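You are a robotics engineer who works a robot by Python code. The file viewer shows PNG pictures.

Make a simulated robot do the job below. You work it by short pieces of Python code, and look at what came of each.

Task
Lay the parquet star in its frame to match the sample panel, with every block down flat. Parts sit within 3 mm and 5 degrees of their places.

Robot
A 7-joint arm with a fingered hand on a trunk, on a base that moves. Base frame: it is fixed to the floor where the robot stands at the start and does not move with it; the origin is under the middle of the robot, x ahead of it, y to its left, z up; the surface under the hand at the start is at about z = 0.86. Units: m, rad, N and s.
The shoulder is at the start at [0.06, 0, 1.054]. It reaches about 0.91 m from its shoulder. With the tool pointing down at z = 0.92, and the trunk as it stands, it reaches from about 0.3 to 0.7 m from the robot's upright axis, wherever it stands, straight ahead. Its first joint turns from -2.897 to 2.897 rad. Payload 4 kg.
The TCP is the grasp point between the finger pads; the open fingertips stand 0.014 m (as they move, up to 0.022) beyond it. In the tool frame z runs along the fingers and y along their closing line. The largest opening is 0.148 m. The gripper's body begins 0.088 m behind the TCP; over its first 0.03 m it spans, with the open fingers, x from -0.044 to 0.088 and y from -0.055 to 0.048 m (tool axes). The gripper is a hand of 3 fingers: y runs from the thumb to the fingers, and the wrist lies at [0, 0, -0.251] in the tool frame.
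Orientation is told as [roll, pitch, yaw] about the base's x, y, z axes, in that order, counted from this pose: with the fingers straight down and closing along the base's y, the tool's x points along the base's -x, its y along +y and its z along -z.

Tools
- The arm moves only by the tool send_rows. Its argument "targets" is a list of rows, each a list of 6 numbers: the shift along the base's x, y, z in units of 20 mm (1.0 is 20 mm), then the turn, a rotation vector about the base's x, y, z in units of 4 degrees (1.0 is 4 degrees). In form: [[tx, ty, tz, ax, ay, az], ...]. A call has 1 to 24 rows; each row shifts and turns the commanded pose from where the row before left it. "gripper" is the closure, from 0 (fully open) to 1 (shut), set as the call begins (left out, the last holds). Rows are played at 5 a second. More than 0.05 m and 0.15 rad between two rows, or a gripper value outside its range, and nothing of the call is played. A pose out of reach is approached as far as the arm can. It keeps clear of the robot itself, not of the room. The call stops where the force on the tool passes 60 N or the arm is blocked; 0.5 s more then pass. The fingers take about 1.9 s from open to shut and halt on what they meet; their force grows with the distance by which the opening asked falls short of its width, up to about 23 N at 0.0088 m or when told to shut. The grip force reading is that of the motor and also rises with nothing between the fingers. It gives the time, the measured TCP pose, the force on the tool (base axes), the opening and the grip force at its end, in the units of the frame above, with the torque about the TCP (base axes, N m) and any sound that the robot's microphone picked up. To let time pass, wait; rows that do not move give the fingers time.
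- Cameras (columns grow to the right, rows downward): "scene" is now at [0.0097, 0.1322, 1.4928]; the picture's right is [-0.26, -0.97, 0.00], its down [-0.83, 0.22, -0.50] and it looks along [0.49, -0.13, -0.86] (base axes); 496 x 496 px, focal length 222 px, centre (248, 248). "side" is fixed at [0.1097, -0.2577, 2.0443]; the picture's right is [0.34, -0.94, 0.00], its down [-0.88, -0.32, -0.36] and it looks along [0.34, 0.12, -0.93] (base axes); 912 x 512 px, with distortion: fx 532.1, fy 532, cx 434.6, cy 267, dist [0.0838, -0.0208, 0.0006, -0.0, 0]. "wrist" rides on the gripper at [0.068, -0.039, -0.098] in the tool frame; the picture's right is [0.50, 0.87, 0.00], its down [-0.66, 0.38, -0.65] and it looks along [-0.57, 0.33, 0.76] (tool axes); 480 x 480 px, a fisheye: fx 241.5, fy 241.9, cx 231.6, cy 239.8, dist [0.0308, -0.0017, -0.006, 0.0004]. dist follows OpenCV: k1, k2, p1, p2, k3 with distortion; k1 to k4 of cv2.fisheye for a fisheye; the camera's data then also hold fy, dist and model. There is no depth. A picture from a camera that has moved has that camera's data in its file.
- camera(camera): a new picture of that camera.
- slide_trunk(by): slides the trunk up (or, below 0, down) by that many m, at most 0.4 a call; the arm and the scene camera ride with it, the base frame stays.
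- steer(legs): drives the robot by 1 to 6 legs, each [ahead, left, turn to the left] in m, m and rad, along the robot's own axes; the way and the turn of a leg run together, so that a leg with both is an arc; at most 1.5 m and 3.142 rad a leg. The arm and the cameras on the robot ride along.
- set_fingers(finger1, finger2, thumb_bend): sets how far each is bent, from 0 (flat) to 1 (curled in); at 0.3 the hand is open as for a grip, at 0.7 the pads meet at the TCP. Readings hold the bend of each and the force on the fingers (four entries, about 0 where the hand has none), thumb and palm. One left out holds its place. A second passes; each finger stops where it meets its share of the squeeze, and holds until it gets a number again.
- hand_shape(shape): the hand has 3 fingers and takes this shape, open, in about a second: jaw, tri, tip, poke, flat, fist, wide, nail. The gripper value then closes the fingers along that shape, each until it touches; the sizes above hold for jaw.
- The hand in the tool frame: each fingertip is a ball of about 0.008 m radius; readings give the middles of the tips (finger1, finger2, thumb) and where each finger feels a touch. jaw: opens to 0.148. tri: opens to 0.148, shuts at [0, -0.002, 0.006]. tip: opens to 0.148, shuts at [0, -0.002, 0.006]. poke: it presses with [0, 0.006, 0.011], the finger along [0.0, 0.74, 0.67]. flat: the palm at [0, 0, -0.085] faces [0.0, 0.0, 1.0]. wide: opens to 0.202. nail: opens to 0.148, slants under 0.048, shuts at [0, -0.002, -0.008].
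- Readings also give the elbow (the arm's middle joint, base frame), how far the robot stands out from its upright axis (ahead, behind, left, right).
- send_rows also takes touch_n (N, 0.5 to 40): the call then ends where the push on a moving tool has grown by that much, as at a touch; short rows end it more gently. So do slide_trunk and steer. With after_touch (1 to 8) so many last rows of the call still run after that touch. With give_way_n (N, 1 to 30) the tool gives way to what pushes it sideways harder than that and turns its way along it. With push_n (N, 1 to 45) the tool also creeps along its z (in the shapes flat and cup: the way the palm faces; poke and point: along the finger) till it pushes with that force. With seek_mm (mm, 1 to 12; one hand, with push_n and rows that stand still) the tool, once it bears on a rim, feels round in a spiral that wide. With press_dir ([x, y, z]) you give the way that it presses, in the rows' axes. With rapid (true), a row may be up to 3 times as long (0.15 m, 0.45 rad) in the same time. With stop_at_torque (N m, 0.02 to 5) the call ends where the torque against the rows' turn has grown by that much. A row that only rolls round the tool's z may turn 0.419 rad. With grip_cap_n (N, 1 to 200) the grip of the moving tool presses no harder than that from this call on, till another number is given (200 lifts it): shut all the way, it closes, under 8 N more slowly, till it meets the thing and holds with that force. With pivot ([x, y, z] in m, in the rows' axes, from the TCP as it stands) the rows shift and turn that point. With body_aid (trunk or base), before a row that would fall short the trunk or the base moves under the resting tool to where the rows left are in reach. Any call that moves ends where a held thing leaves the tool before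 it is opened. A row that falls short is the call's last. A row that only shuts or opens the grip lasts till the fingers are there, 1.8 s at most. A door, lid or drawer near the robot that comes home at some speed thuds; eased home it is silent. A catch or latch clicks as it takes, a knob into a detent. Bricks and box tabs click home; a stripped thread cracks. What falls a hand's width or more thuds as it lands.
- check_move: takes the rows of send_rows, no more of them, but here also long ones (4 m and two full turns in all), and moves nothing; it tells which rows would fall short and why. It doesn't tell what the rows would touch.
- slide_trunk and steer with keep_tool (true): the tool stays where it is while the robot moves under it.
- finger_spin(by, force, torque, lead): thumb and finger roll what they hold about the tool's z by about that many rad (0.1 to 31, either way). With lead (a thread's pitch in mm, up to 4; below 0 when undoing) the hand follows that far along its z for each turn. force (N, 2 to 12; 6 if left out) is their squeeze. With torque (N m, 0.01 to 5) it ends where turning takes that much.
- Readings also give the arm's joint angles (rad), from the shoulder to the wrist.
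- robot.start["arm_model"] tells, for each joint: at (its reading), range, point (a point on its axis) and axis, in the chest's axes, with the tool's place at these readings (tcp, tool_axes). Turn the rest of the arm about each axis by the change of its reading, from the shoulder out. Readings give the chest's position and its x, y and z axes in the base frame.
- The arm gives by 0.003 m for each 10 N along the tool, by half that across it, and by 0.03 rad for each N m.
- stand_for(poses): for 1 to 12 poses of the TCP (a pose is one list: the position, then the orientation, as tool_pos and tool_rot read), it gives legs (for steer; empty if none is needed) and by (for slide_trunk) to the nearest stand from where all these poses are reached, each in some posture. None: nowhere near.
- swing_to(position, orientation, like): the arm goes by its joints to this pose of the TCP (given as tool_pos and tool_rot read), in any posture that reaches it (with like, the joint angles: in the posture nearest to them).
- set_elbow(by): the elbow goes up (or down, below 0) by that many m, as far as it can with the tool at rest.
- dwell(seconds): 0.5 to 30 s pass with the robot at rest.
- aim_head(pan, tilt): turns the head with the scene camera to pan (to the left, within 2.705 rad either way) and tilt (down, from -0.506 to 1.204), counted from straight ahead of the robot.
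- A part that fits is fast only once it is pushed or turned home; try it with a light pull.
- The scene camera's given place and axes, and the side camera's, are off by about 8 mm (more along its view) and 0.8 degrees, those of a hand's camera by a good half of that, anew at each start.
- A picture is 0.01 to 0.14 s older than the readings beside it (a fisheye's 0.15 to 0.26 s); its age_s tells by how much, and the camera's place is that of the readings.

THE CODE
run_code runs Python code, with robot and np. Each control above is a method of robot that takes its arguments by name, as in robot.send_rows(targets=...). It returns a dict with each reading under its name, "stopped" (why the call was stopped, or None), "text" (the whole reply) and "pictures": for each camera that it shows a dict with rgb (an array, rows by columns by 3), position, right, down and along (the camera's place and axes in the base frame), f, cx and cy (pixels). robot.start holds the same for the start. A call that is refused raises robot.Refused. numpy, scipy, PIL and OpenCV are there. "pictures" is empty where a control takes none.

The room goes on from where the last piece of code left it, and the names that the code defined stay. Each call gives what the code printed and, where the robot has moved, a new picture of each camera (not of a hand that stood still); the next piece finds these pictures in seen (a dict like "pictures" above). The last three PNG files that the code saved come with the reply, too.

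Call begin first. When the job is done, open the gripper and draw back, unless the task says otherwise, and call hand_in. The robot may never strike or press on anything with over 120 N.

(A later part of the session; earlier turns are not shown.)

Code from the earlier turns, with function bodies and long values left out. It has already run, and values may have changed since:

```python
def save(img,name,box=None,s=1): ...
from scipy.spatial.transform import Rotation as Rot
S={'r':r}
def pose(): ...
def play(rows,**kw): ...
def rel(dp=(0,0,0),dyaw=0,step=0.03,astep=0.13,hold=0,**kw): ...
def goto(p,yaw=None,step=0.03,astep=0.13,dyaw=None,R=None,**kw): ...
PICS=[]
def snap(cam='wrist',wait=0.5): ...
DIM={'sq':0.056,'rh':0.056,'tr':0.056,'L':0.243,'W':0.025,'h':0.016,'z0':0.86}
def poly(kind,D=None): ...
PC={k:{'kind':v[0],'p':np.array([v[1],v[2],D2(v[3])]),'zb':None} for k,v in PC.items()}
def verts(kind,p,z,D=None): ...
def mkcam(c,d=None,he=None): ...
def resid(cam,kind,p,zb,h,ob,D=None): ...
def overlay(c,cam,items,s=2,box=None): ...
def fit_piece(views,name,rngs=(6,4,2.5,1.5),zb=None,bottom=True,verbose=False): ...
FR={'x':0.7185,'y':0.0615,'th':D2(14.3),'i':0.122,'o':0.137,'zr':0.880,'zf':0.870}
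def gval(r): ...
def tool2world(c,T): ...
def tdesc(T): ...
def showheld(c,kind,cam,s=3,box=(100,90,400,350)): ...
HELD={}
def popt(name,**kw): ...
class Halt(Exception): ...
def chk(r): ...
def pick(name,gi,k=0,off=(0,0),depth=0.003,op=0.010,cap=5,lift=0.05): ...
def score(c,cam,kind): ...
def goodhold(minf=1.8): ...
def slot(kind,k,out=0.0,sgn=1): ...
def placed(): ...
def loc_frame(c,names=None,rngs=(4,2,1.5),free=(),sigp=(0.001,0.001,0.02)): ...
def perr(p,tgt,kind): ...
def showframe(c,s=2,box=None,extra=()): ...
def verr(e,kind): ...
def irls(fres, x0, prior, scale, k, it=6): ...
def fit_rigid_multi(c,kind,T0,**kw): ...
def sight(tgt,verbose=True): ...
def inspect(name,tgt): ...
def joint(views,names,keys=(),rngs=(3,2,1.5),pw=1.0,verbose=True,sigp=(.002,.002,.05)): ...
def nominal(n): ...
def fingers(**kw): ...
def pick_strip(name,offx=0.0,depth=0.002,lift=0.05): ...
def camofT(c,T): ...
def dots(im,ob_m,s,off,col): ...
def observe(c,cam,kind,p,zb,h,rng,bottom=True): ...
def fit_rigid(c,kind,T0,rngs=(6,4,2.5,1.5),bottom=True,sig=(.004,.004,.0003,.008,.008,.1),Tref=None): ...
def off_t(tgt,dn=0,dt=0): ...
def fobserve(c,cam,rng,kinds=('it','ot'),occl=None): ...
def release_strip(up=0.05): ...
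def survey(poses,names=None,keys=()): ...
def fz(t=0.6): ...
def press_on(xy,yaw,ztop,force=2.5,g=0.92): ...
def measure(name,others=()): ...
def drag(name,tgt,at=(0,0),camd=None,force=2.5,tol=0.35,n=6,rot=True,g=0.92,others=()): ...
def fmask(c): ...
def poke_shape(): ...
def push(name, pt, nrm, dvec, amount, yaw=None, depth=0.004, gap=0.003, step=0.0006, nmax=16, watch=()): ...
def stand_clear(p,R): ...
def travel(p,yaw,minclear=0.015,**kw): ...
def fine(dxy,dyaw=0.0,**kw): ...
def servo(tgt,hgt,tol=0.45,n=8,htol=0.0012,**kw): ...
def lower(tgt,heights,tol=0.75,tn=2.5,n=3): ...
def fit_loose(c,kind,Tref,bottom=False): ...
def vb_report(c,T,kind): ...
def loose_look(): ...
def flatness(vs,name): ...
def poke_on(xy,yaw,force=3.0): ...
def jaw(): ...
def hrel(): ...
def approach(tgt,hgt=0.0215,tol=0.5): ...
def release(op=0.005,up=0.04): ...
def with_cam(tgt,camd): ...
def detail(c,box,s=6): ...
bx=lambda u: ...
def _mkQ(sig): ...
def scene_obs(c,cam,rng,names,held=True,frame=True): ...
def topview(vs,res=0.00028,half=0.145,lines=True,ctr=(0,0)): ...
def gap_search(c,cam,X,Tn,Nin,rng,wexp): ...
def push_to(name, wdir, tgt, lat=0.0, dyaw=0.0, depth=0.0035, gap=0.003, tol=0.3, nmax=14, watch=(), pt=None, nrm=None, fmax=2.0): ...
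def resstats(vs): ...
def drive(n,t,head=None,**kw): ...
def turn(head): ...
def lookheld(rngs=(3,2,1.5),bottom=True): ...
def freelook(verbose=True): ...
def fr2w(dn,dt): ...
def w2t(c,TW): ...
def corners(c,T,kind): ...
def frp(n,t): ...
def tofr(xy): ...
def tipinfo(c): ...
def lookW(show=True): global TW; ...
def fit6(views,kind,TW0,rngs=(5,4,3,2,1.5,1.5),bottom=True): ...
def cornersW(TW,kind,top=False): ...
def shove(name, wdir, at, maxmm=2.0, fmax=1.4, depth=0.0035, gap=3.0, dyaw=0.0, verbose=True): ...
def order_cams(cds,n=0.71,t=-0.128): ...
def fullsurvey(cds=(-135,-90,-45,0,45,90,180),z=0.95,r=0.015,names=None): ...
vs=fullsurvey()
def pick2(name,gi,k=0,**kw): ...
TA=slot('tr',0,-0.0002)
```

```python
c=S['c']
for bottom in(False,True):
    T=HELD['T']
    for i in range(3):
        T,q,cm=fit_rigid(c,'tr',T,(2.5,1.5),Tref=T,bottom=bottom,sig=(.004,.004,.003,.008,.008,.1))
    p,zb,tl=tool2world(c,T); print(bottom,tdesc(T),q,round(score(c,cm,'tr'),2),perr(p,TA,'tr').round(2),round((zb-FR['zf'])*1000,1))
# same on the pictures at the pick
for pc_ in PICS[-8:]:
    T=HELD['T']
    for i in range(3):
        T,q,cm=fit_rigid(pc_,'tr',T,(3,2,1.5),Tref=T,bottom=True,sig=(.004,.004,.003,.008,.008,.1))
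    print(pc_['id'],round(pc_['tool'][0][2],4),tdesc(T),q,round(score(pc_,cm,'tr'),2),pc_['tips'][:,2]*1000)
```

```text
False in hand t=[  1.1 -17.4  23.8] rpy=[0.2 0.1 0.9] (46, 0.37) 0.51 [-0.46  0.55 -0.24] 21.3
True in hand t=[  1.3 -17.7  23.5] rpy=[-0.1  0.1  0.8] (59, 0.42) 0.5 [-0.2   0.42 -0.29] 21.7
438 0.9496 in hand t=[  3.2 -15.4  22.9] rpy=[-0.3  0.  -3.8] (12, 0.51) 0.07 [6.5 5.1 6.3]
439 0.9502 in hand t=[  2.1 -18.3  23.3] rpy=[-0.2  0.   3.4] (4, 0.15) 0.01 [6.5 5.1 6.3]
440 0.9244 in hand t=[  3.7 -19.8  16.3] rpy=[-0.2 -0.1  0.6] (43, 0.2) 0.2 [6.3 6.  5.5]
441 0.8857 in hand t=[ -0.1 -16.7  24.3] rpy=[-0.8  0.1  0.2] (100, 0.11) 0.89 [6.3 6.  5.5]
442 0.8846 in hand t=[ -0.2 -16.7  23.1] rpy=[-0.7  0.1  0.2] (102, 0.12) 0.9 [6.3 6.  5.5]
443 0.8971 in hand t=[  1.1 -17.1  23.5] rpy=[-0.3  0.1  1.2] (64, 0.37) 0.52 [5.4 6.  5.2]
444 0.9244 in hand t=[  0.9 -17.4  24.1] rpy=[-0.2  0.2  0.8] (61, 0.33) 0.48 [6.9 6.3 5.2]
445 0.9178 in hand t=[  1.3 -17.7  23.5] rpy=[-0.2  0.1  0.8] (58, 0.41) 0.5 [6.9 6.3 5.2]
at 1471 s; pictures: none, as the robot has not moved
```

```python
def edgeres(c,cm,kind,bottom=True):
    ob=observe(c,cm,kind,np.zeros(3),0,DIM['h'],2,bottom); r_=resid(cm,kind,np.zeros(3),0,DIM['h'],ob)
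    for lv in(1,0):
        for e in range(len(poly(kind))):
            m=(ob[0]==e)&(ob[2]==lv)
            if m.sum(): print('  top' if lv else '  bot',e,np.round(ob[1][m],2).tolist(),r_[m].round(1).tolist())
    return ob
ims=[]
for i in(442,443,445):
    c=PICS[i]; T=HELD['T']
    for k in range(3): T,q,cm=fit_rigid(c,'tr',T,(3,2,1.5),Tref=T,bottom=True,sig=(.004,.004,.001,.008,.008,.1))
    print(i,tdesc(T)); ob=edgeres(c,cm,'tr')
    ims.append(np.array(showheld(c,'tr',cm,6,(170,120,280,265))))
save(np.hstack(ims),'a.png',None,1)
```

```text
442 in hand t=[ -0.2 -16.7  23.1] rpy=[-0.7  0.1  0.2]
  top 0 [0.03, 0.06, 0.1, 0.13, 0.16, 0.19, 0.23, 0.26, 0.29, 0.32, 0.35, 0.39, 0.42, 0.45, 0.48, 0.52, 0.55, 0.58, 0.61, 0.65, 0.68, 0.71, 0.74, 0.77, 0.81, 0.84, 0.87, 0.9, 0.94, 0.97] [0.3, 0.4, 0.2, 0.3, 0.3, 0.1, -0.0, 0.1, -0.2, -0.1, -0.4, -0.0, -0.0, -0.5, -0.6, -1.3, -0.9, 0.1, 0.1, 0.1, -0.3, -0.7, -1.4, -1.2, -0.7, 0.2, 0.1, -1.1, -1.5, -1.3]
  top 1 [0.05, 0.09, 0.14, 0.18, 0.23, 0.27, 0.32, 0.36, 0.41, 0.45, 0.5, 0.55, 0.59, 0.64, 0.68, 0.73, 0.77, 0.82, 0.86, 0.91, 0.95] [-0.6, 0.0, -0.1, -0.0, -0.1, -0.1, 0.2, 0.0, -0.0, -0.0, -0.1, -0.1, 0.1, 0.2, 0.1, -0.0, -0.0, -0.1, 0.1, 0.2, 0.1]
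  top 2 [0.05, 0.09, 0.14, 0.18, 0.23, 0.27, 0.32, 0.36, 0.41, 0.45, 0.5, 0.55, 0.59, 0.64, 0.68, 0.73, 0.77, 0.82, 0.86, 0.91, 0.95] [-0.2, 0.1, 0.0, 0.1, -0.1, 0.2, 0.2, 0.1, 0.1, -0.2, -0.9, -1.6, -0.6, -0.5, -0.2, 0.1, 0.1, 0.1, 0.0, 0.2, 0.2]
  bot 0 [0.03, 0.06, 0.1, 0.13, 0.16, 0.19, 0.23, 0.26, 0.29, 0.32, 0.35, 0.39, 0.42, 0.45, 0.48, 0.52, 0.55, 0.58, 0.61, 0.65, 0.68, 0.71, 0.74, 0.77, 0.81, 0.84, 0.87, 0.9, 0.94, 0.97] [-0.1, -0.0, -0.0, -0.1, -0.1, -0.1, 0.0, -0.1, -0.0, -0.1, -0.2, -0.0, 0.1, 0.0, 0.0, 0.1, 0.0, 0.1, 0.0, -0.0, 0.1, 0.1, 0.0, 0.1, 0.3, 0.2, 0.1, 0.2, 0.3, 0.2]
443 in hand t=[  1.1 -17.2  23.4] rpy=[-0.2  0.1  1.2]
  top 0 [0.03, 0.06, 0.1, 0.13, 0.16, 0.19, 0.23, 0.26, 0.29, 0.32, 0.35, 0.39, 0.42, 0.65, 0.68, 0.71, 0.74, 0.77, 0.81, 0.84, 0.87, 0.9, 0.94, 0.97] [0.4, 0.5, 0.4, 0.3, -0.4, 0.2, 0.1, 0.4, 0.3, -0.9, -1.0, -1.4, -1.4, -0.8, -0.3, -0.4, -0.4, -0.5, -0.3, -0.5, -0.3, -0.0, -0.3, -1.6]
  top 1 [0.05, 0.09, 0.14, 0.18, 0.23, 0.27, 0.32, 0.36, 0.41, 0.82, 0.86, 0.91, 0.95] [-1.0, -0.7, -0.3, -0.3, -0.3, 0.1, -0.1, -0.2, 0.0, 0.7, 0.4, 0.4, 0.9]
  top 2 [0.05, 0.09, 0.14, 0.18, 0.59, 0.64, 0.68, 0.73, 0.77, 0.82, 0.86, 0.91, 0.95] [-1.2, -1.1, -1.0, -0.9, -0.6, -0.4, -0.1, 0.1, 0.1, 0.2, 0.4, 0.7, 0.7]
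  bot 0 [0.03, 0.06, 0.1, 0.13, 0.16, 0.19, 0.23, 0.26, 0.29, 0.32, 0.35, 0.39, 0.42, 0.45, 0.48] [-0.5, -0.3, -0.2, -0.1, -0.1, -0.1, 0.1, 0.1, 0.3, 0.2, 0.3, 0.5, 0.5, 0.6, 0.7]
445 in hand t=[  1.3 -17.7  23.4] rpy=[-0.2  0.1  0.8]
  top 0 [0.03, 0.06, 0.1, 0.13, 0.16, 0.19, 0.23, 0.26, 0.29, 0.32, 0.35, 0.39, 0.68, 0.71, 0.74, 0.77, 0.81, 0.87, 0.9, 0.94, 0.97] [-0.0, 0.4, 0.5, 0.5, 0.5, 0.1, -0.3, 0.0, -0.1, -1.5, -1.6, -1.5, -1.1, -1.0, -0.7, -0.7, -0.7, -0.6, -0.6, 0.1, -1.3]
  top 1 [0.05, 0.09, 0.14, 0.18, 0.23, 0.27, 0.32, 0.36, 0.41, 0.77, 0.82, 0.86, 0.91, 0.95] [-0.9, -0.5, -0.5, -0.5, -0.2, -0.2, -0.2, -0.1, 1.7, 0.4, 0.3, 0.3, 0.3, 0.2]
  top 2 [0.05, 0.09, 0.14, 0.18, 0.55, 0.59, 0.64, 0.68, 0.73, 0.77, 0.82, 0.86, 0.91, 0.95] [-1.1, -1.2, -1.1, -1.0, -0.6, -0.3, -0.3, -0.0, 0.1, 0.1, 0.4, 0.4, 0.6, 0.6]
  bot 0 [0.03, 0.06, 0.1, 0.13, 0.16, 0.19, 0.23, 0.26, 0.29, 0.32, 0.35] [-0.3, -0.2, -0.1, -0.1, 0.1, 0.0, 0.2, 0.4, 0.5, 0.4, 0.4]
at 1471 s; pictures: a.png
```

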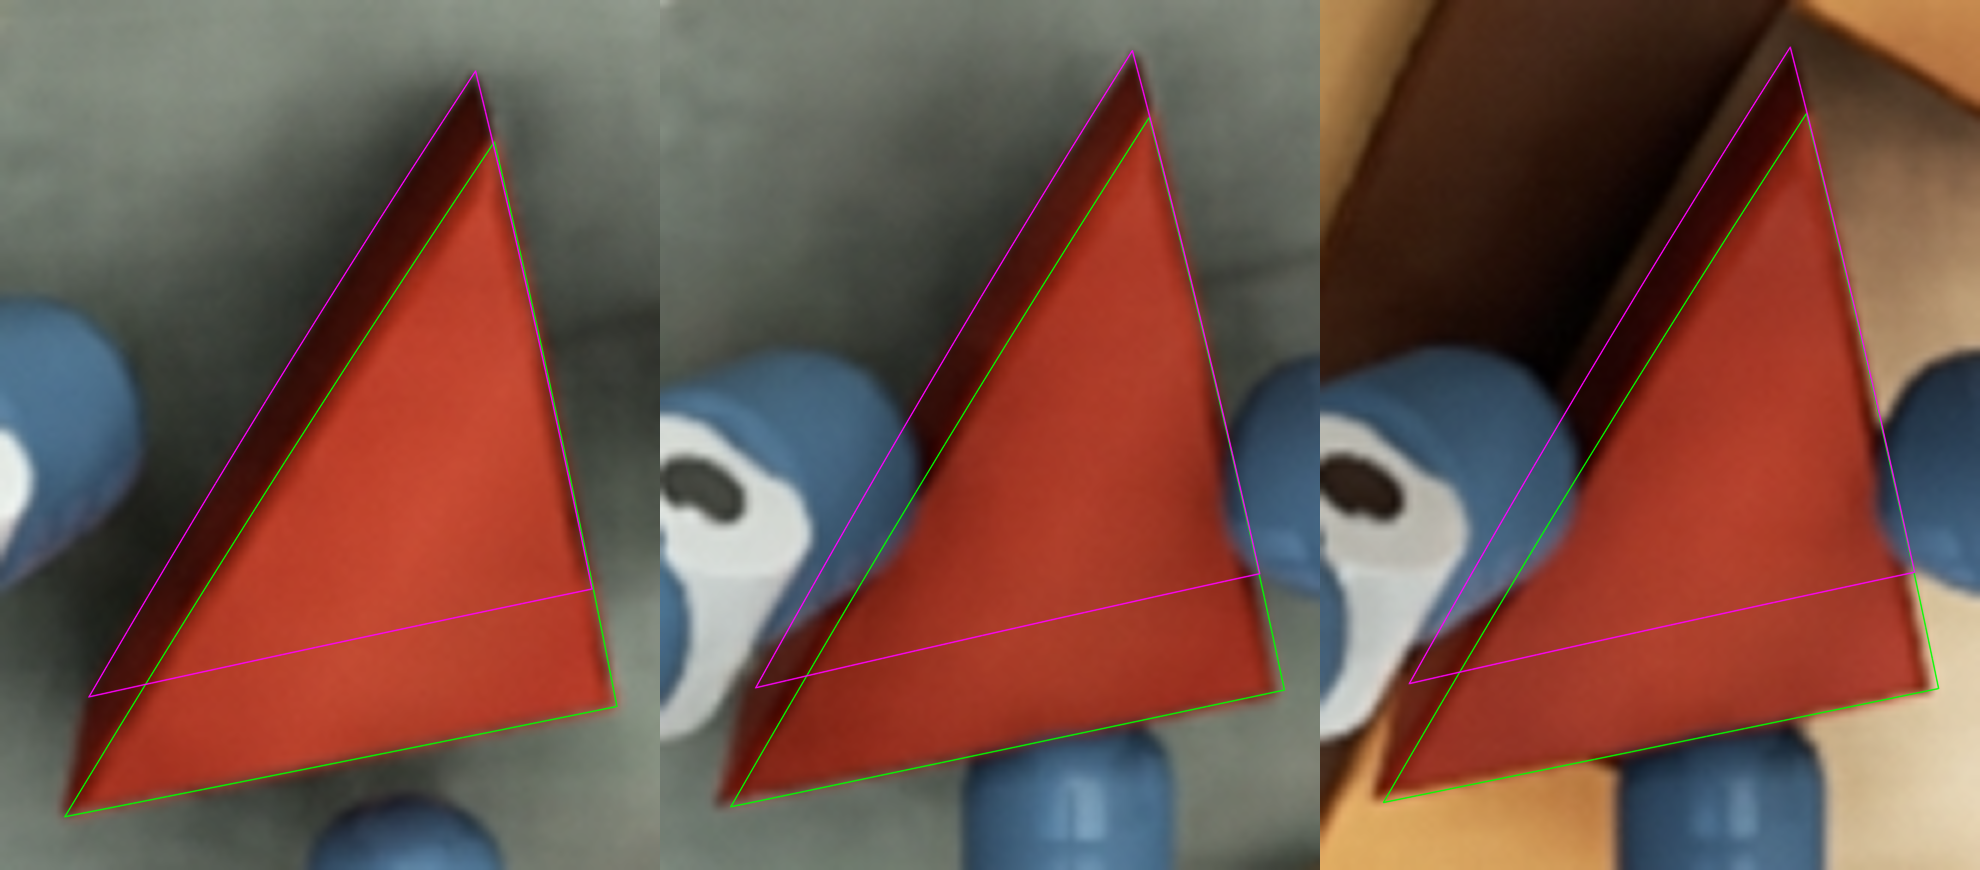

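```python
def faces_seen(cm,kind):
    V=poly(kind); E=np.roll(V,-1,0)-V; Nout=np.c_[E[:,1],-E[:,0]]; Nout/=np.linalg.norm(Nout,axis=1)[:,None]
    return ((cm['position'][:2]-V)*Nout).sum(1)>0
def fit_sil(c,kind,T0,rngs=(3,2,1.5,1.5),bottom=True,sig=(.004,.004,.0003,.008,.008,.1),Tref=None,wface=0.35):
    Tref=Tref or T0; h=DIM['h']; ctr=np.array([0,0,h]); Z=np.zeros(3)
    def app(x):
        R2=Rot.from_rotvec(x[3:6]).as_matrix()@Tref[0]; return R2,Tref[1]+Tref[0]@ctr+x[:3]-R2@ctr
    x=np.r_[T0[1]+T0[0]@ctr-Tref[1]-Tref[0]@ctr,Rot.from_matrix(T0[0]@Tref[0].T).as_rotvec(),0]
    for i,rng in enumerate(rngs):
        cm=camofT(c,app(x)); ob=observe(c,cm,kind,Z,0,h,rng,bottom and rng<3.5)
        w=np.where((ob[2]==1)&faces_seen(cm,kind)[ob[0].astype(int)],wface,1.0)
        sg=np.r_[sig,0.15]*([1,1,.3,.2,.2,1,.3] if rng>3.5 else 1)
        x,r_=irls(lambda x:(resid(camofT(c,app(x)),kind,Z,0,h,ob)-x[6])*w,x,lambda x:x/sg,np.array([.001]*3+[.02]*3+[1]),max(0.5,rng/3))
    return app(x),(len(r_),round(float(np.median(np.abs(r_[w==1]))),2) if (w==1).any() else 9),camofT(c,app(x))
ims=[]
for i in(442,443,445):
    c=PICS[i]; T=HELD['T']
    for k in range(2): T,q,cm=fit_sil(c,'tr',T,Tref=T,bottom=True,sig=(.004,.004,.001,.02,.02,.1))
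    print(i,tdesc(T),q,round(score(c,cm,'tr'),2))
    ims.append(np.array(showheld(c,'tr',cm,6,(170,120,280,265))))
ob=edgeres(c,cm,'tr')
save(np.hstack(ims),'a.png',None,1)
```

```text
442 in hand t=[ -0.1 -16.8  23. ] rpy=[-0.8  0.3  0.2] (102, 0.07) 0.9
443 in hand t=[  1.3 -17.6  22.8] rpy=[-0.2  0.1  0.2] (58, 0.07) 0.46
445 in hand t=[  1.4 -18.3  22.9] rpy=[-0.2 -0.1 -0.2] (49, 0.08) 0.48
  top 0 [0.03, 0.06, 0.1, 0.13, 0.16, 0.19, 0.23, 0.26, 0.29, 0.32, 0.74, 0.77, 0.94, 0.97] [0.4, 0.7, 0.6, 0.6, 0.5, 0.1, -0.5, -0.2, -0.4, -2.0, -2.0, -2.1, -1.7, -2.1]
  top 1 [0.05, 0.09, 0.14, 0.18, 0.23, 0.27, 0.32, 0.36, 0.41, 0.77, 0.82, 0.86, 0.91, 0.95] [-0.5, 0.0, -0.2, 0.2, 0.2, 0.0, 0.1, -0.1, 0.9, 0.2, 0.0, 0.1, -0.1, -0.3]
  top 2 [0.05, 0.09, 0.14, 0.18, 0.23, 0.59, 0.64, 0.68, 0.73, 0.77, 0.82, 0.86, 0.91, 0.95] [0.1, -0.1, 0.0, -0.2, -0.1, -0.1, -0.1, 0.1, 0.1, -0.1, 0.2, 0.1, 0.1, 0.0]
  bot 0 [0.03, 0.06, 0.1, 0.13, 0.16, 0.19, 0.23, 0.26, 0.29, 0.32, 0.35] [0.0, 0.0, 0.0, -0.1, 0.1, -0.1, 0.0, 0.1, 0.1, -0.0, -0.1]
at 1471 s; pictures: a.png
```

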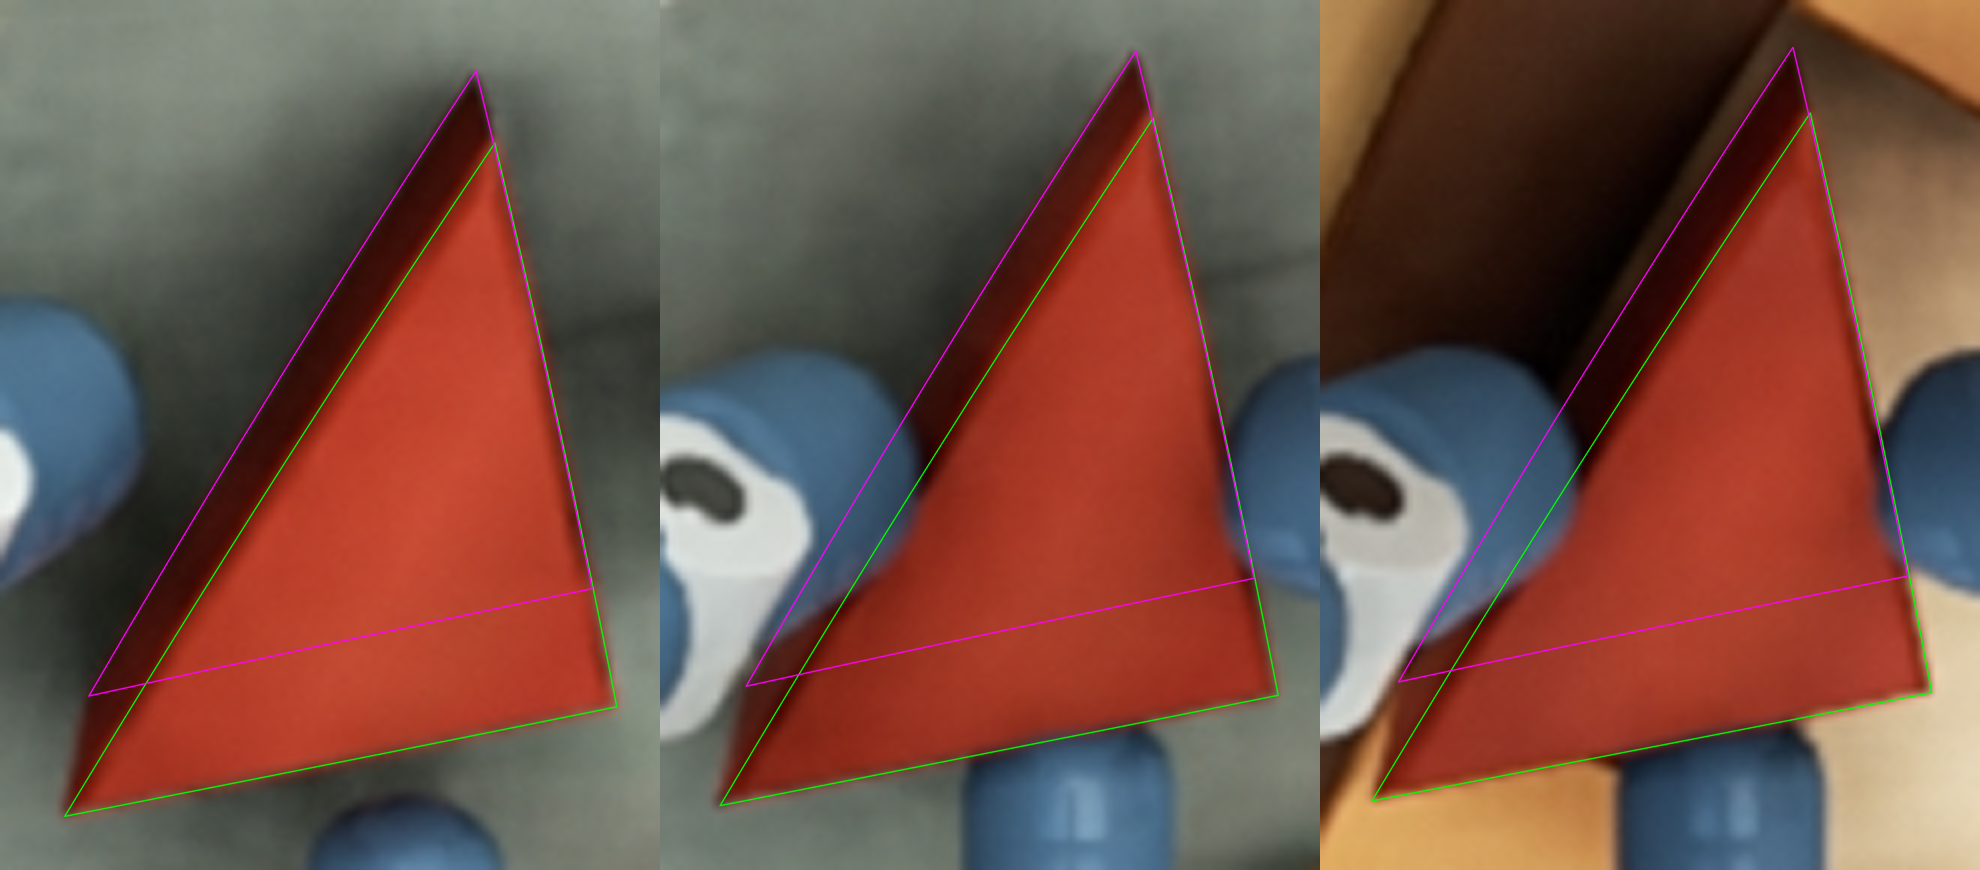

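```python
def lookheld(rngs=(3,2,1.5),bottom=True):
    kind=PC[HELD['name']]['kind']; Tref=HELD.setdefault('Tref',HELD['T'])
    c=snap(); T,q,cm=fit_sil(c,kind,HELD['T'],tuple(rngs)+(1.5,),bottom=bottom,Tref=Tref); sc_=score(c,cm,kind)
    if q[1]>0.2 or sc_<0.35:
        s2,T2,q2,cm2=fit_rigid_multi(c,kind,HELD['T'],Tref=Tref,bottom=bottom); T2,q2,cm2=fit_sil(c,kind,T2,(2,1.5,1.5),bottom=bottom,Tref=Tref); s2=score(c,cm2,kind)
        if s2>sc_+0.04: print('  (refit, score %.2f -> %.2f)'%(sc_,s2)); sc_,T,q,cm=s2,T2,q2,cm2
    HELD['T']=T; c['cm']=cm; return c,q+(round(sc_,2),)
def sight(tgt,verbose=True):
    hh=pose()[0][2]-HELD['T'][1][2]-FR['zf']
    c,q=lookheld((3,2,1.5),bottom=hh>0.0205); ql=loc_frame(c); S['c']=c
    p,zb,tl=tool2world(c,HELD['T']); e=perr(p,tgt,PC[HELD['name']]['kind'])
    if verbose: print('  err',e.round(2),'h %.1f'%((zb-FR['zf'])*1000),'tilt',np.degrees(tl).round(1),q,ql,'inhand',(HELD['T'][1]*1000).round(1))
    return c,p,zb,tl,e
HELD['T']=HELD['Tref']=T
print(servo(TA,0.0215,tol=0.6,n=5))
TB=slot('tr',0,0.0006)
ok=lower(TA,[0.0155],tol=0.8)
if ok: ok=lower(TB,[hrel()],tol=0.55,n=4)
print(ok,S['r']['finger forces'],S['r']['mean force'])
if ok:
    release(); c=inspect('T2',nominal('T2')); save(showframe(c,3),'a.png',None,1)
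```

```text
err [ 0.37  0.12 -1.38] h 22.0 tilt [-0.5  0.1] (48, 0.11, 0.5) (51, 402, 0.35) inhand [  1.5 -18.3  22.9]
  err [ 0.35 -0.69 -0.4 ] h 21.7 tilt [-0.5  0.1] (48, 0.08, 0.5) (54, 381, 0.37) inhand [  1.4 -18.3  22.9]
  err [0.27 0.38 0.09] h 21.4 tilt [-0.4  0.1] (47, 0.11, 0.5) (50, 383, 0.34) inhand [  1.5 -18.3  22.9]
True
  err [ 0.35 -0.05  0.21] h 15.9 tilt [-0.4 -0. ] (41, 0.14, 0.51) (22, 366, 0.32) inhand [  1.5 -18.3  22.9]
  err [-0.63 -0.3   0.24] h 12.8 tilt [-0.4  0. ] (40, 0.13, 0.5) (17, 358, 0.32) inhand [  1.5 -18.3  22.9]
  err [-0.63 -0.37  0.19] h 12.8 tilt [-0.4  0. ] (38, 0.14, 0.5) (17, 360, 0.32) inhand [  1.5 -18.3  22.9]
  err [0.27 0.64 0.25] h 12.5 tilt [-0.4  0. ] (38, 0.12, 0.51) (17, 360, 0.3) inhand [  1.5 -18.3  22.9]
  err [ 0.16  0.21 -0.31] h 12.2 tilt [-0.4 -0.1] (39, 0.12, 0.51) (17, 356, 0.28) inhand [  1.5 -18.3  22.9]
True [3.8, 3.5, 0.0, 0.0, 5.0, 0.0] [0.13, 0.35, -0.19]
  T2 lies at [-2.67  0.73  0.33] free fit: h -1.8 tilt [-0.4  0.6] (79, 522, 0.25) (64, 0.12)
at 1484 s; pictures: scene, wrist, side, a.png
```

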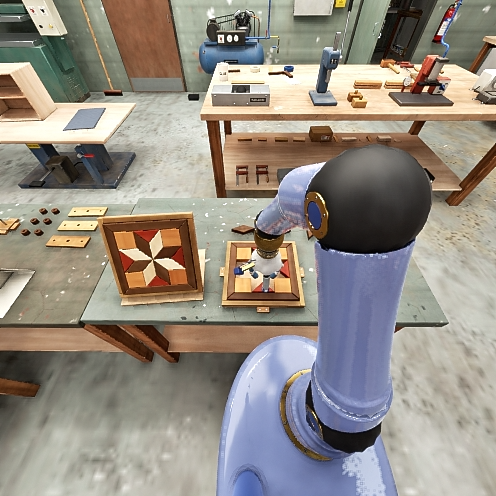

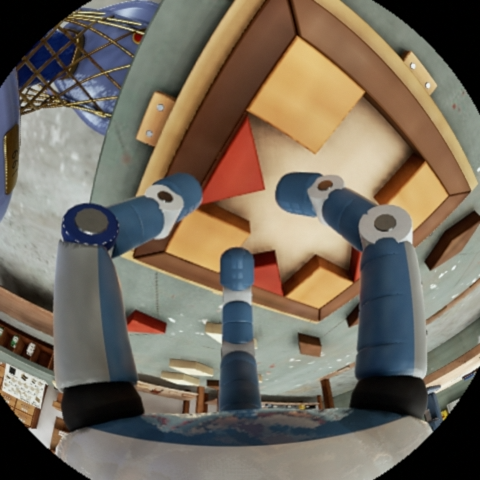

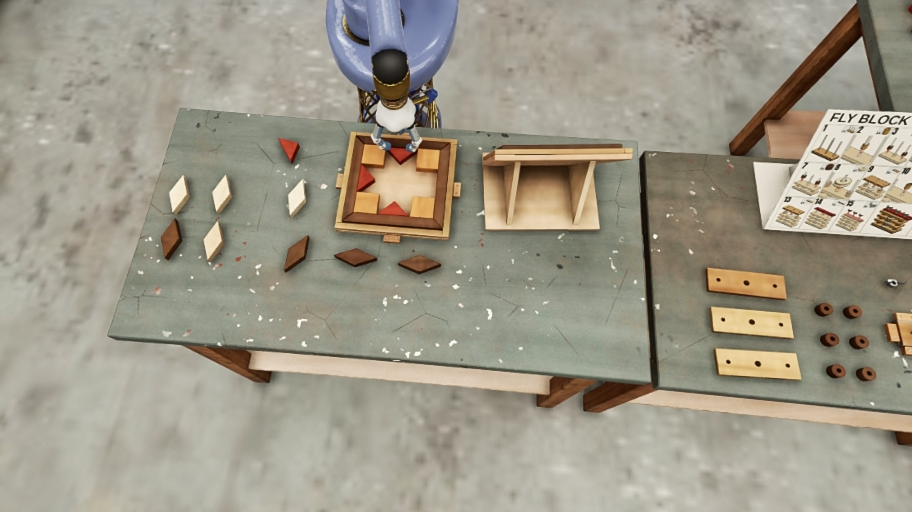

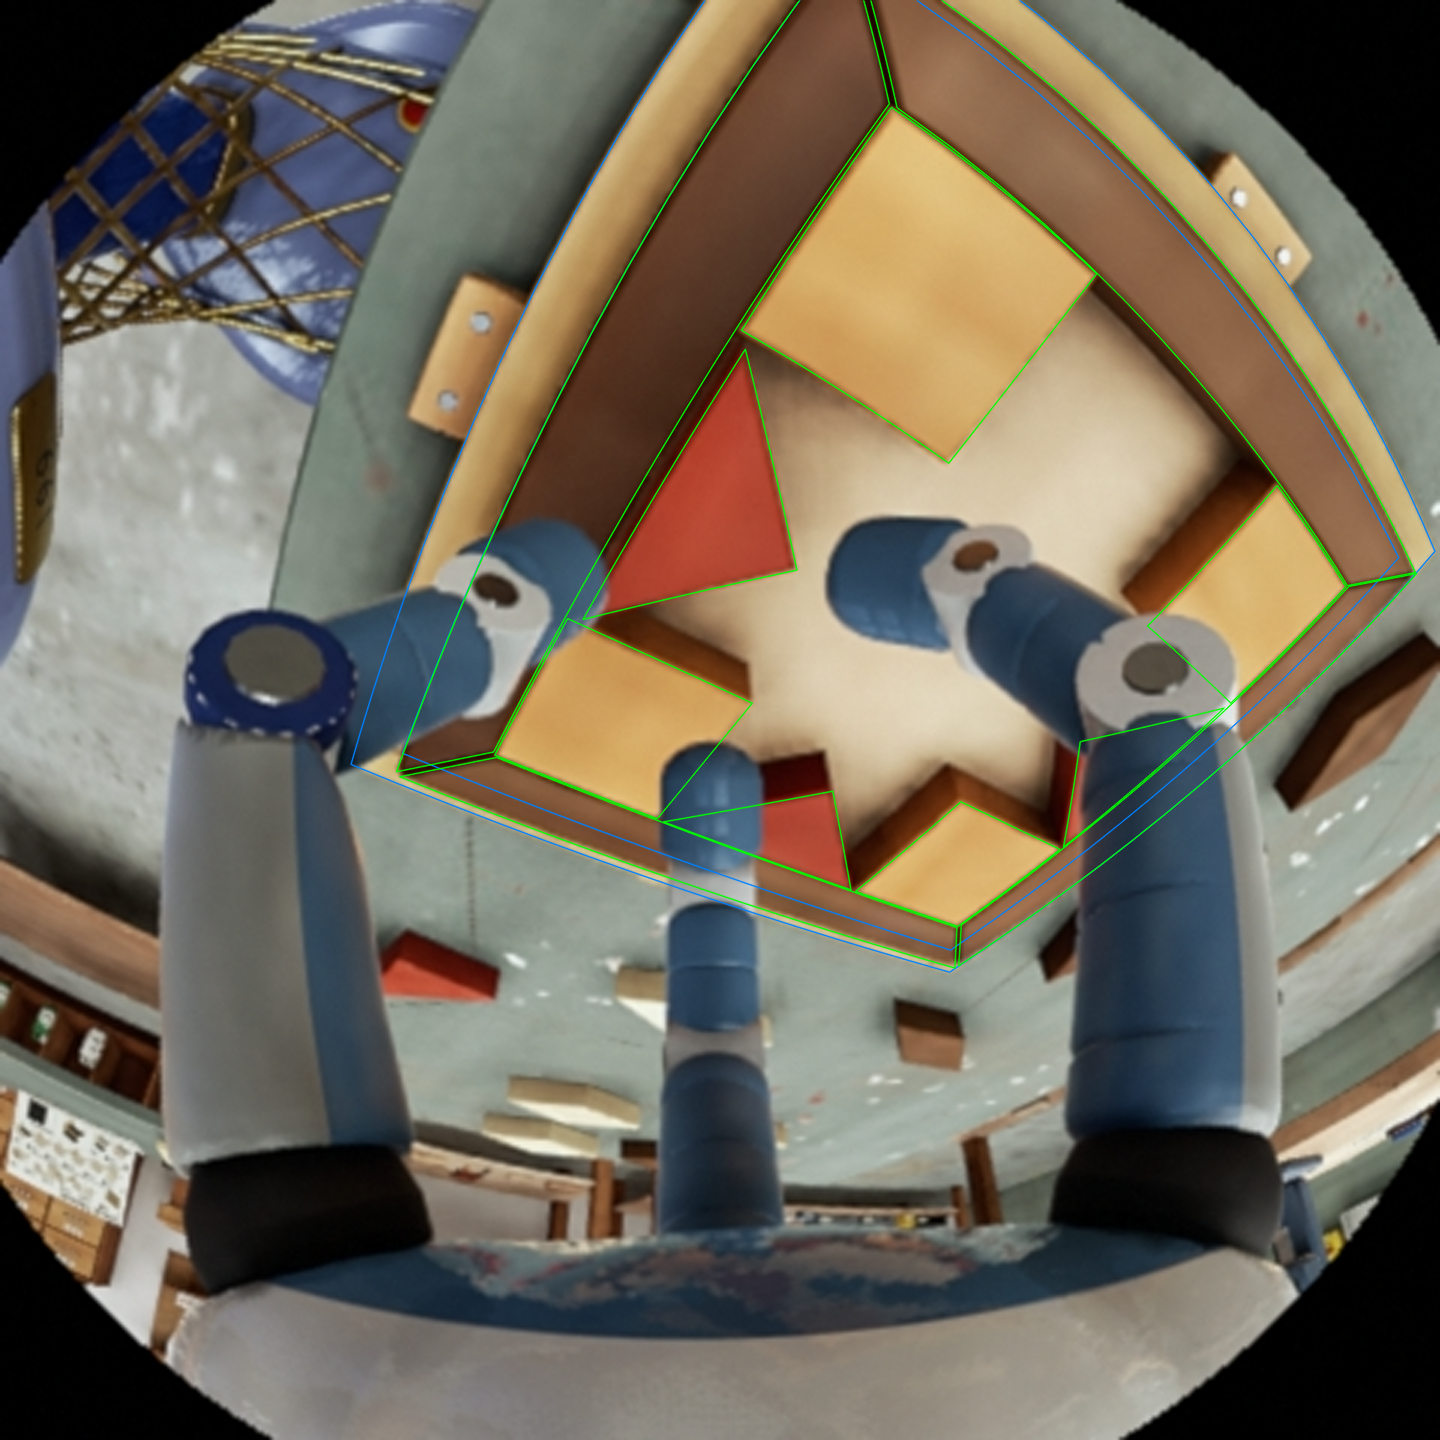

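```python
shove('T2',(1,-0.15),(80,0.7),maxmm=4.5,fmax=1.0,dyaw=-0.45)
jaw(); chk(goto(np.r_[pose()[0][:2],0.96])); popt('T1')
```

```text
shove T2 (1, -0.15) [0.0, 0.1, 0.1, 0.1, 0.1, 0.1, 0.1, 0.0, 0.1, 0.2, 0.5, 1.3] past contact 5.3 now [ 0.43 -1.65  0.4 ] (68, 548, 0.23)
T1 {'gi': 0.0, 'k': 0.0, 'yaw': -130.0, 'cam': 68.0, 'clear': 63.1, 'q7': -2.44}
T1 {'gi': 0.0, 'k': 1.0, 'yaw': -10.0, 'cam': -172.0, 'clear': 63.1, 'q7': 1.75}
T1 {'gi': 0.0, 'k': 2.0, 'yaw': 110.0, 'cam': -52.0, 'clear': 63.1, 'q7': -0.34}
at 1512 s; pictures: scene, wrist, side
```

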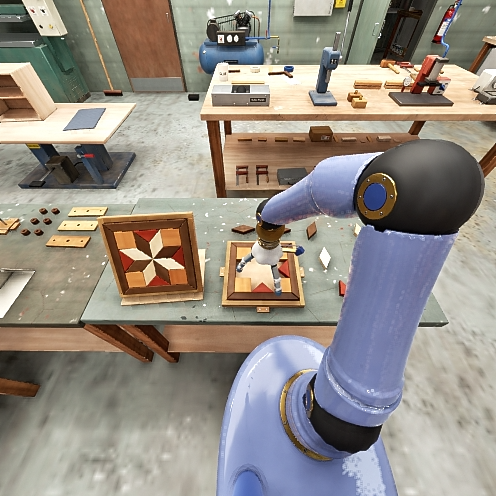

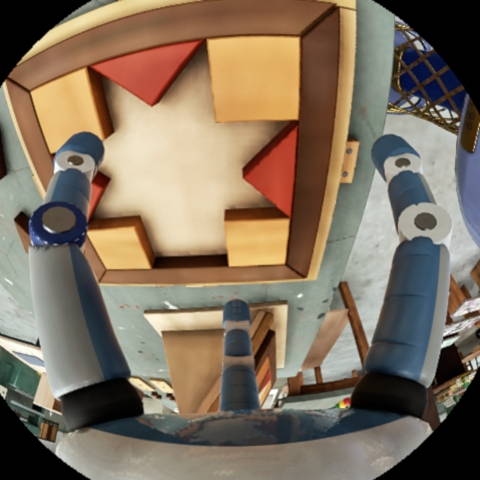

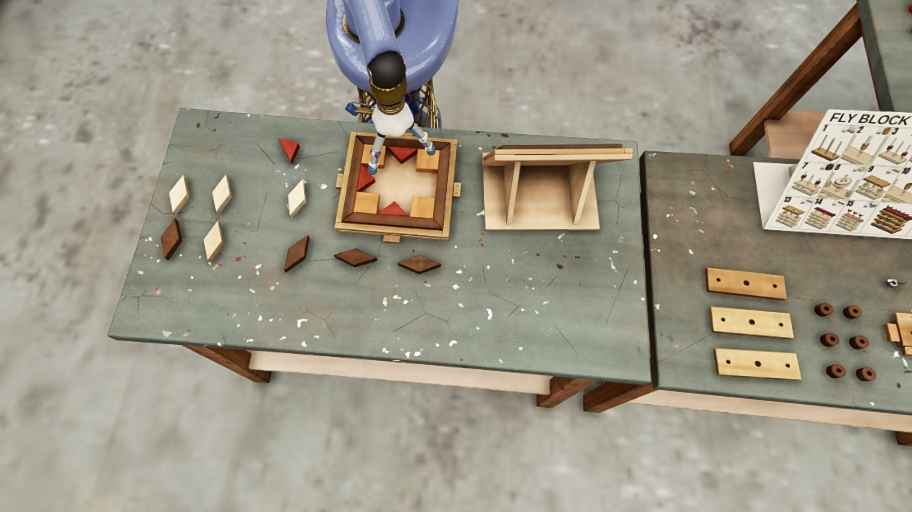

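```python
pick2('T1',0,1,depth=0.0005,cap=5,lift=0.05); goodhold(); HELD['Tref']=HELD['T']; PC['T1']['slot']=('tr',3,1)
TA=off_t(slot('tr',3,-0.0001),dn=0.7); print(approach(TA,tol=0.6), hrel(), tdesc(HELD['T']),S['r']['finger forces'])
save(showframe(S['c'],3),'a.png',None,1)
```

```text
T1 [712.6 362.1] -131.0 moved [1.2 0.1] (21, 0.1)
  second look
T1 [712.3 365.2] -130.9 moved [-0.3  3.1] (21, 0.09)
Traceback (most recent call last):
  File "code109", line 1, in <module>
    pick2('T1',0,1,depth=0.0005,cap=5,lift=0.05); goodhold(); HELD['Tref']=HELD['T']; PC['T1']['slot']=('tr',3,1)
    ~~~~~^^^^^^^^^^^^^^^^^^^^^^^^^^^^^^^^^^^^^^^
  File "code102", line 5, in pick2
    print('  second look'); pick(name,gi,k,**kw)
                            ~~~~^^^^^^^^^^^^^^^^
  File "code25", line 33, in pick
    if q[1]>0.4 or q[0]<35 or np.linalg.norm((pc['p']-p0)[:2])>0.008: raise Halt('doubtful fit')
                                                                      ^^^^^^^^^^^^^^^^^^^^^^^^^^
Halt: doubtful fit
at 1525 s; pictures: scene, wrist, side
```

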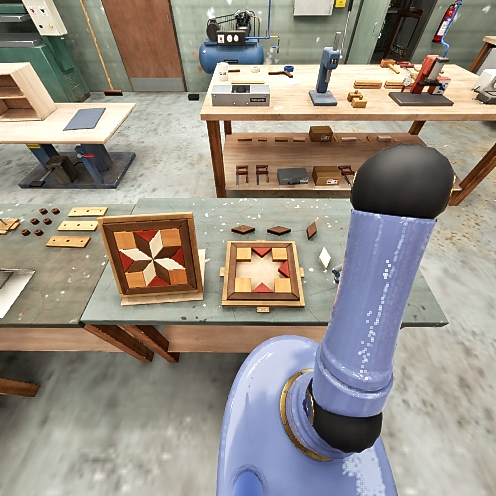

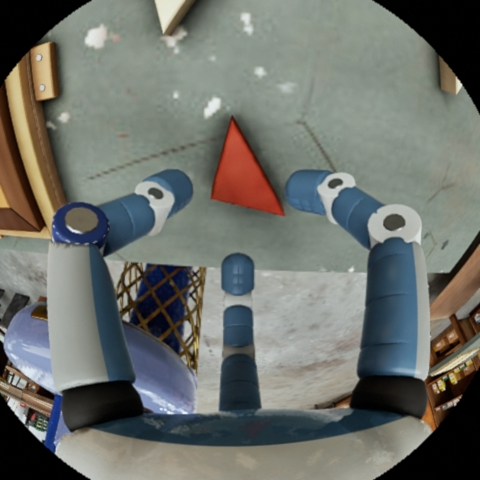

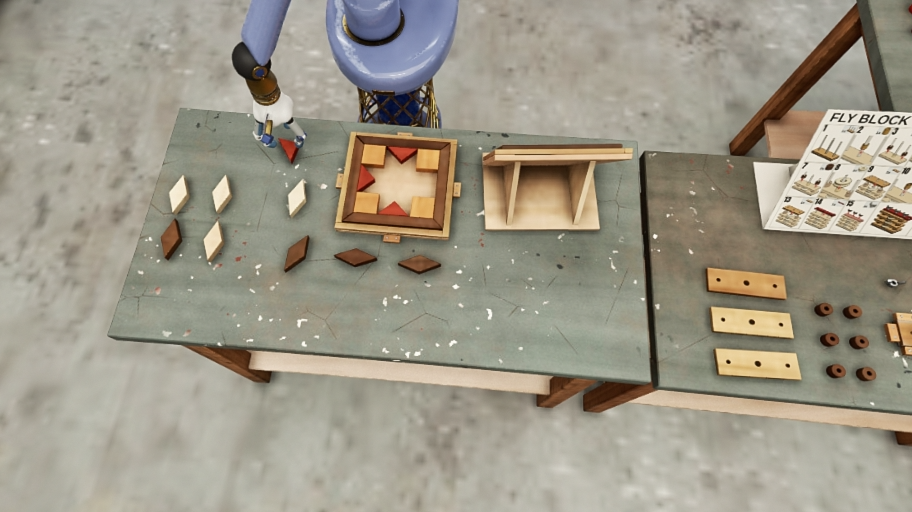

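```python
chk(goto(np.r_[pose()[0][:2],0.95])); popt('T1')
pick2('T1',0,0,depth=0.0005,cap=5,lift=0.05); goodhold(); HELD['Tref']=HELD['T']; PC['T1']['slot']=('tr',3,1)
TA=off_t(slot('tr',3,-0.0001),dn=0.0); print(approach(TA,tol=0.6), hrel(), tdesc(HELD['T']),S['r']['finger forces'],S['r']['joint angles'])
save(showframe(S['c'],3),'a.png',None,1)
```

```text
T1 {'gi': 0.0, 'k': 0.0, 'yaw': -131.0, 'cam': 68.0, 'clear': 64.7, 'q7': -3.03}
T1 {'gi': 0.0, 'k': 1.0, 'yaw': -11.0, 'cam': -172.0, 'clear': 64.7, 'q7': 1.16}
T1 {'gi': 0.0, 'k': 2.0, 'yaw': 109.0, 'cam': -52.0, 'clear': 64.7, 'q7': -0.93}
T1 [713.1 365.1] -130.7 moved [ 0.8 -0.1] (101, 0.13)
  at grip: off [ 0.3 -0.1 -0.3] -0.4 (97, 0.1)
STOPPED: stopped in row 3: the held thing left the tool; the commanded pose is now the measured one
Traceback (most recent call last):
  File "code110", line 2, in <module>
    pick2('T1',0,0,depth=0.0005,cap=5,lift=0.05); goodhold(); HELD['Tref']=HELD['T']; PC['T1']['slot']=('tr',3,1)
    ~~~~~^^^^^^^^^^^^^^^^^^^^^^^^^^^^^^^^^^^^^^^
  File "code102", line 2, in pick2
    try: pick(name,gi,k,**kw)
         ~~~~^^^^^^^^^^^^^^^^
  File "code25", line 48, in pick
    chk(rel([0,0,0.012],step=0.004)); c,q=lookheld((5,3,2,1.5)); S['c']=c
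    ~~~^^^^^^^^^^^^^^^^^^^^^^^^^^^^^
  File "code25", line 24, in chk
    if r.get('stopped'): raise Halt(r['stopped'])
                         ^^^^^^^^^^^^^^^^^^^^^^^^
Halt: stopped in row 3: the held thing left the tool; the commanded pose is now the measured one
at 1542 s; pictures: scene, wrist, side
```

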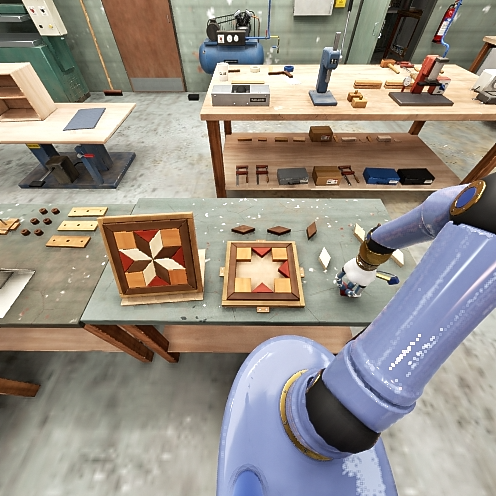

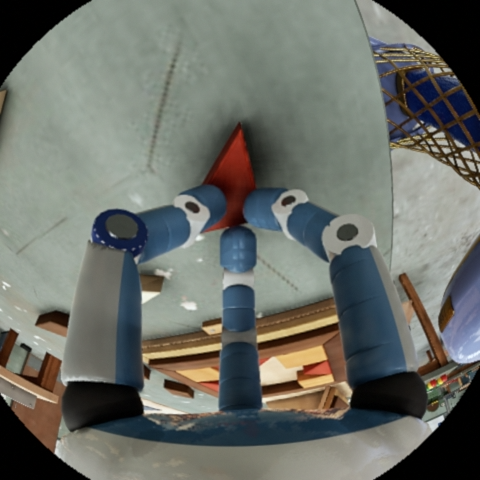

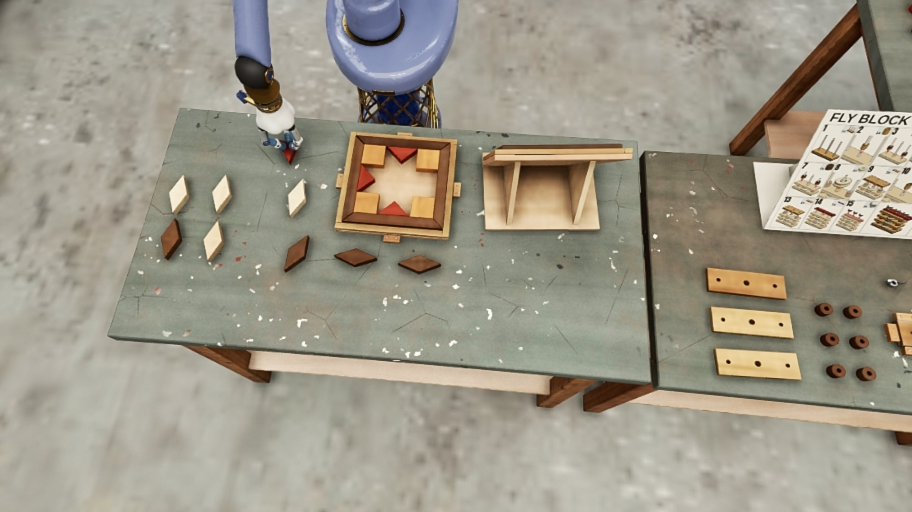

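```python
print(S['r']['text']); print(tdesc(HELD['T'])); c=PICS[-1]; print(c['tips'],c['tool'],c['q'])
HELD.clear()
chk(rel([0,0,0.03],step=0.006)); play([[0]*6]*2,gripper=gval(0.0344)); c=snap(); print(fit_piece([c],'T1',rngs=(10,6,4,3,2,1.5),verbose=True))
save(overlay(c,mkcam(c),[(verts('tr',PC['T1']['p'],DIM['z0']+DIM['h']),(0,255,0))],3,None),'a.png',None,1)
```

```text
clock: 1541.3
tool_pos: [0.7253, 0.3555, 0.8972]
tool_rot: [0.003, -0.001, -2.276]
force: [-0.4, -0.1, 0.2]
moment: [0.01, 0.0, 0.02]
gripper_width: 0.0141
grip_force: 0.0
shape: jaw
bend: [0.67, 0.66, 0.65]
finger forces: [0.0, 0.0, 0.0, 0.1, 0.1, 0.0]
fingertips: [[0.0107, 0.0058, 0.0062], [-0.0122, 0.007, 0.0054], [0.0002, -0.0167, 0.0057]]
joint angles: [0.752, 0.515, 0.288, 2.124, -0.271, 0.539, -2.438]
elbow: [0.9221, 0.3474, 1.4087]
joints allow a turn about the tool's z of: [6.283, -1.222]
trunk travel left (down, up): [-0.568, 0.022]
robot x, y, heading: [1.157, 0.2819, -2.881]
stands out: [0.45, 0.335, 0.329, 0.307]
chest position: [1.1572, 0.2784, 1.1339]
chest axes: [[-0.9656, -0.2599, -0.0001], [0.2599, -0.9656, 0.0], [-0.0001, 0.0, 1.0]]
head pan, tilt: [0.002, 0.901]
stops so far: 1
stopped in row 3: the held thing left the tool; the commanded pose is now the measured one
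in hand t=[  0.3 -16.2  23.7] rpy=[-0.2  0.1 -0.4]
[[ 0.0302  0.0172  0.0058]
 [-0.0287  0.0171  0.0066]
 [ 0.0008 -0.0348  0.0069]] (array([0.7256, 0.3543, 0.885 ]), array([[ 0.64818861,  0.76147807,  0.00163625],
       [ 0.76147917, -0.64818373, -0.00270604],
       [-0.001     ,  0.00299999, -0.999995  ]])) [0.738, 0.546, 0.272, 2.126, -0.284, 0.508, -2.426]
T1 [709.2 368.5] -129.5 moved [-3.9  3.4] (28, 0.11)
(28, 0.11)
at 1545 s; pictures: scene, wrist, side, a.png
```

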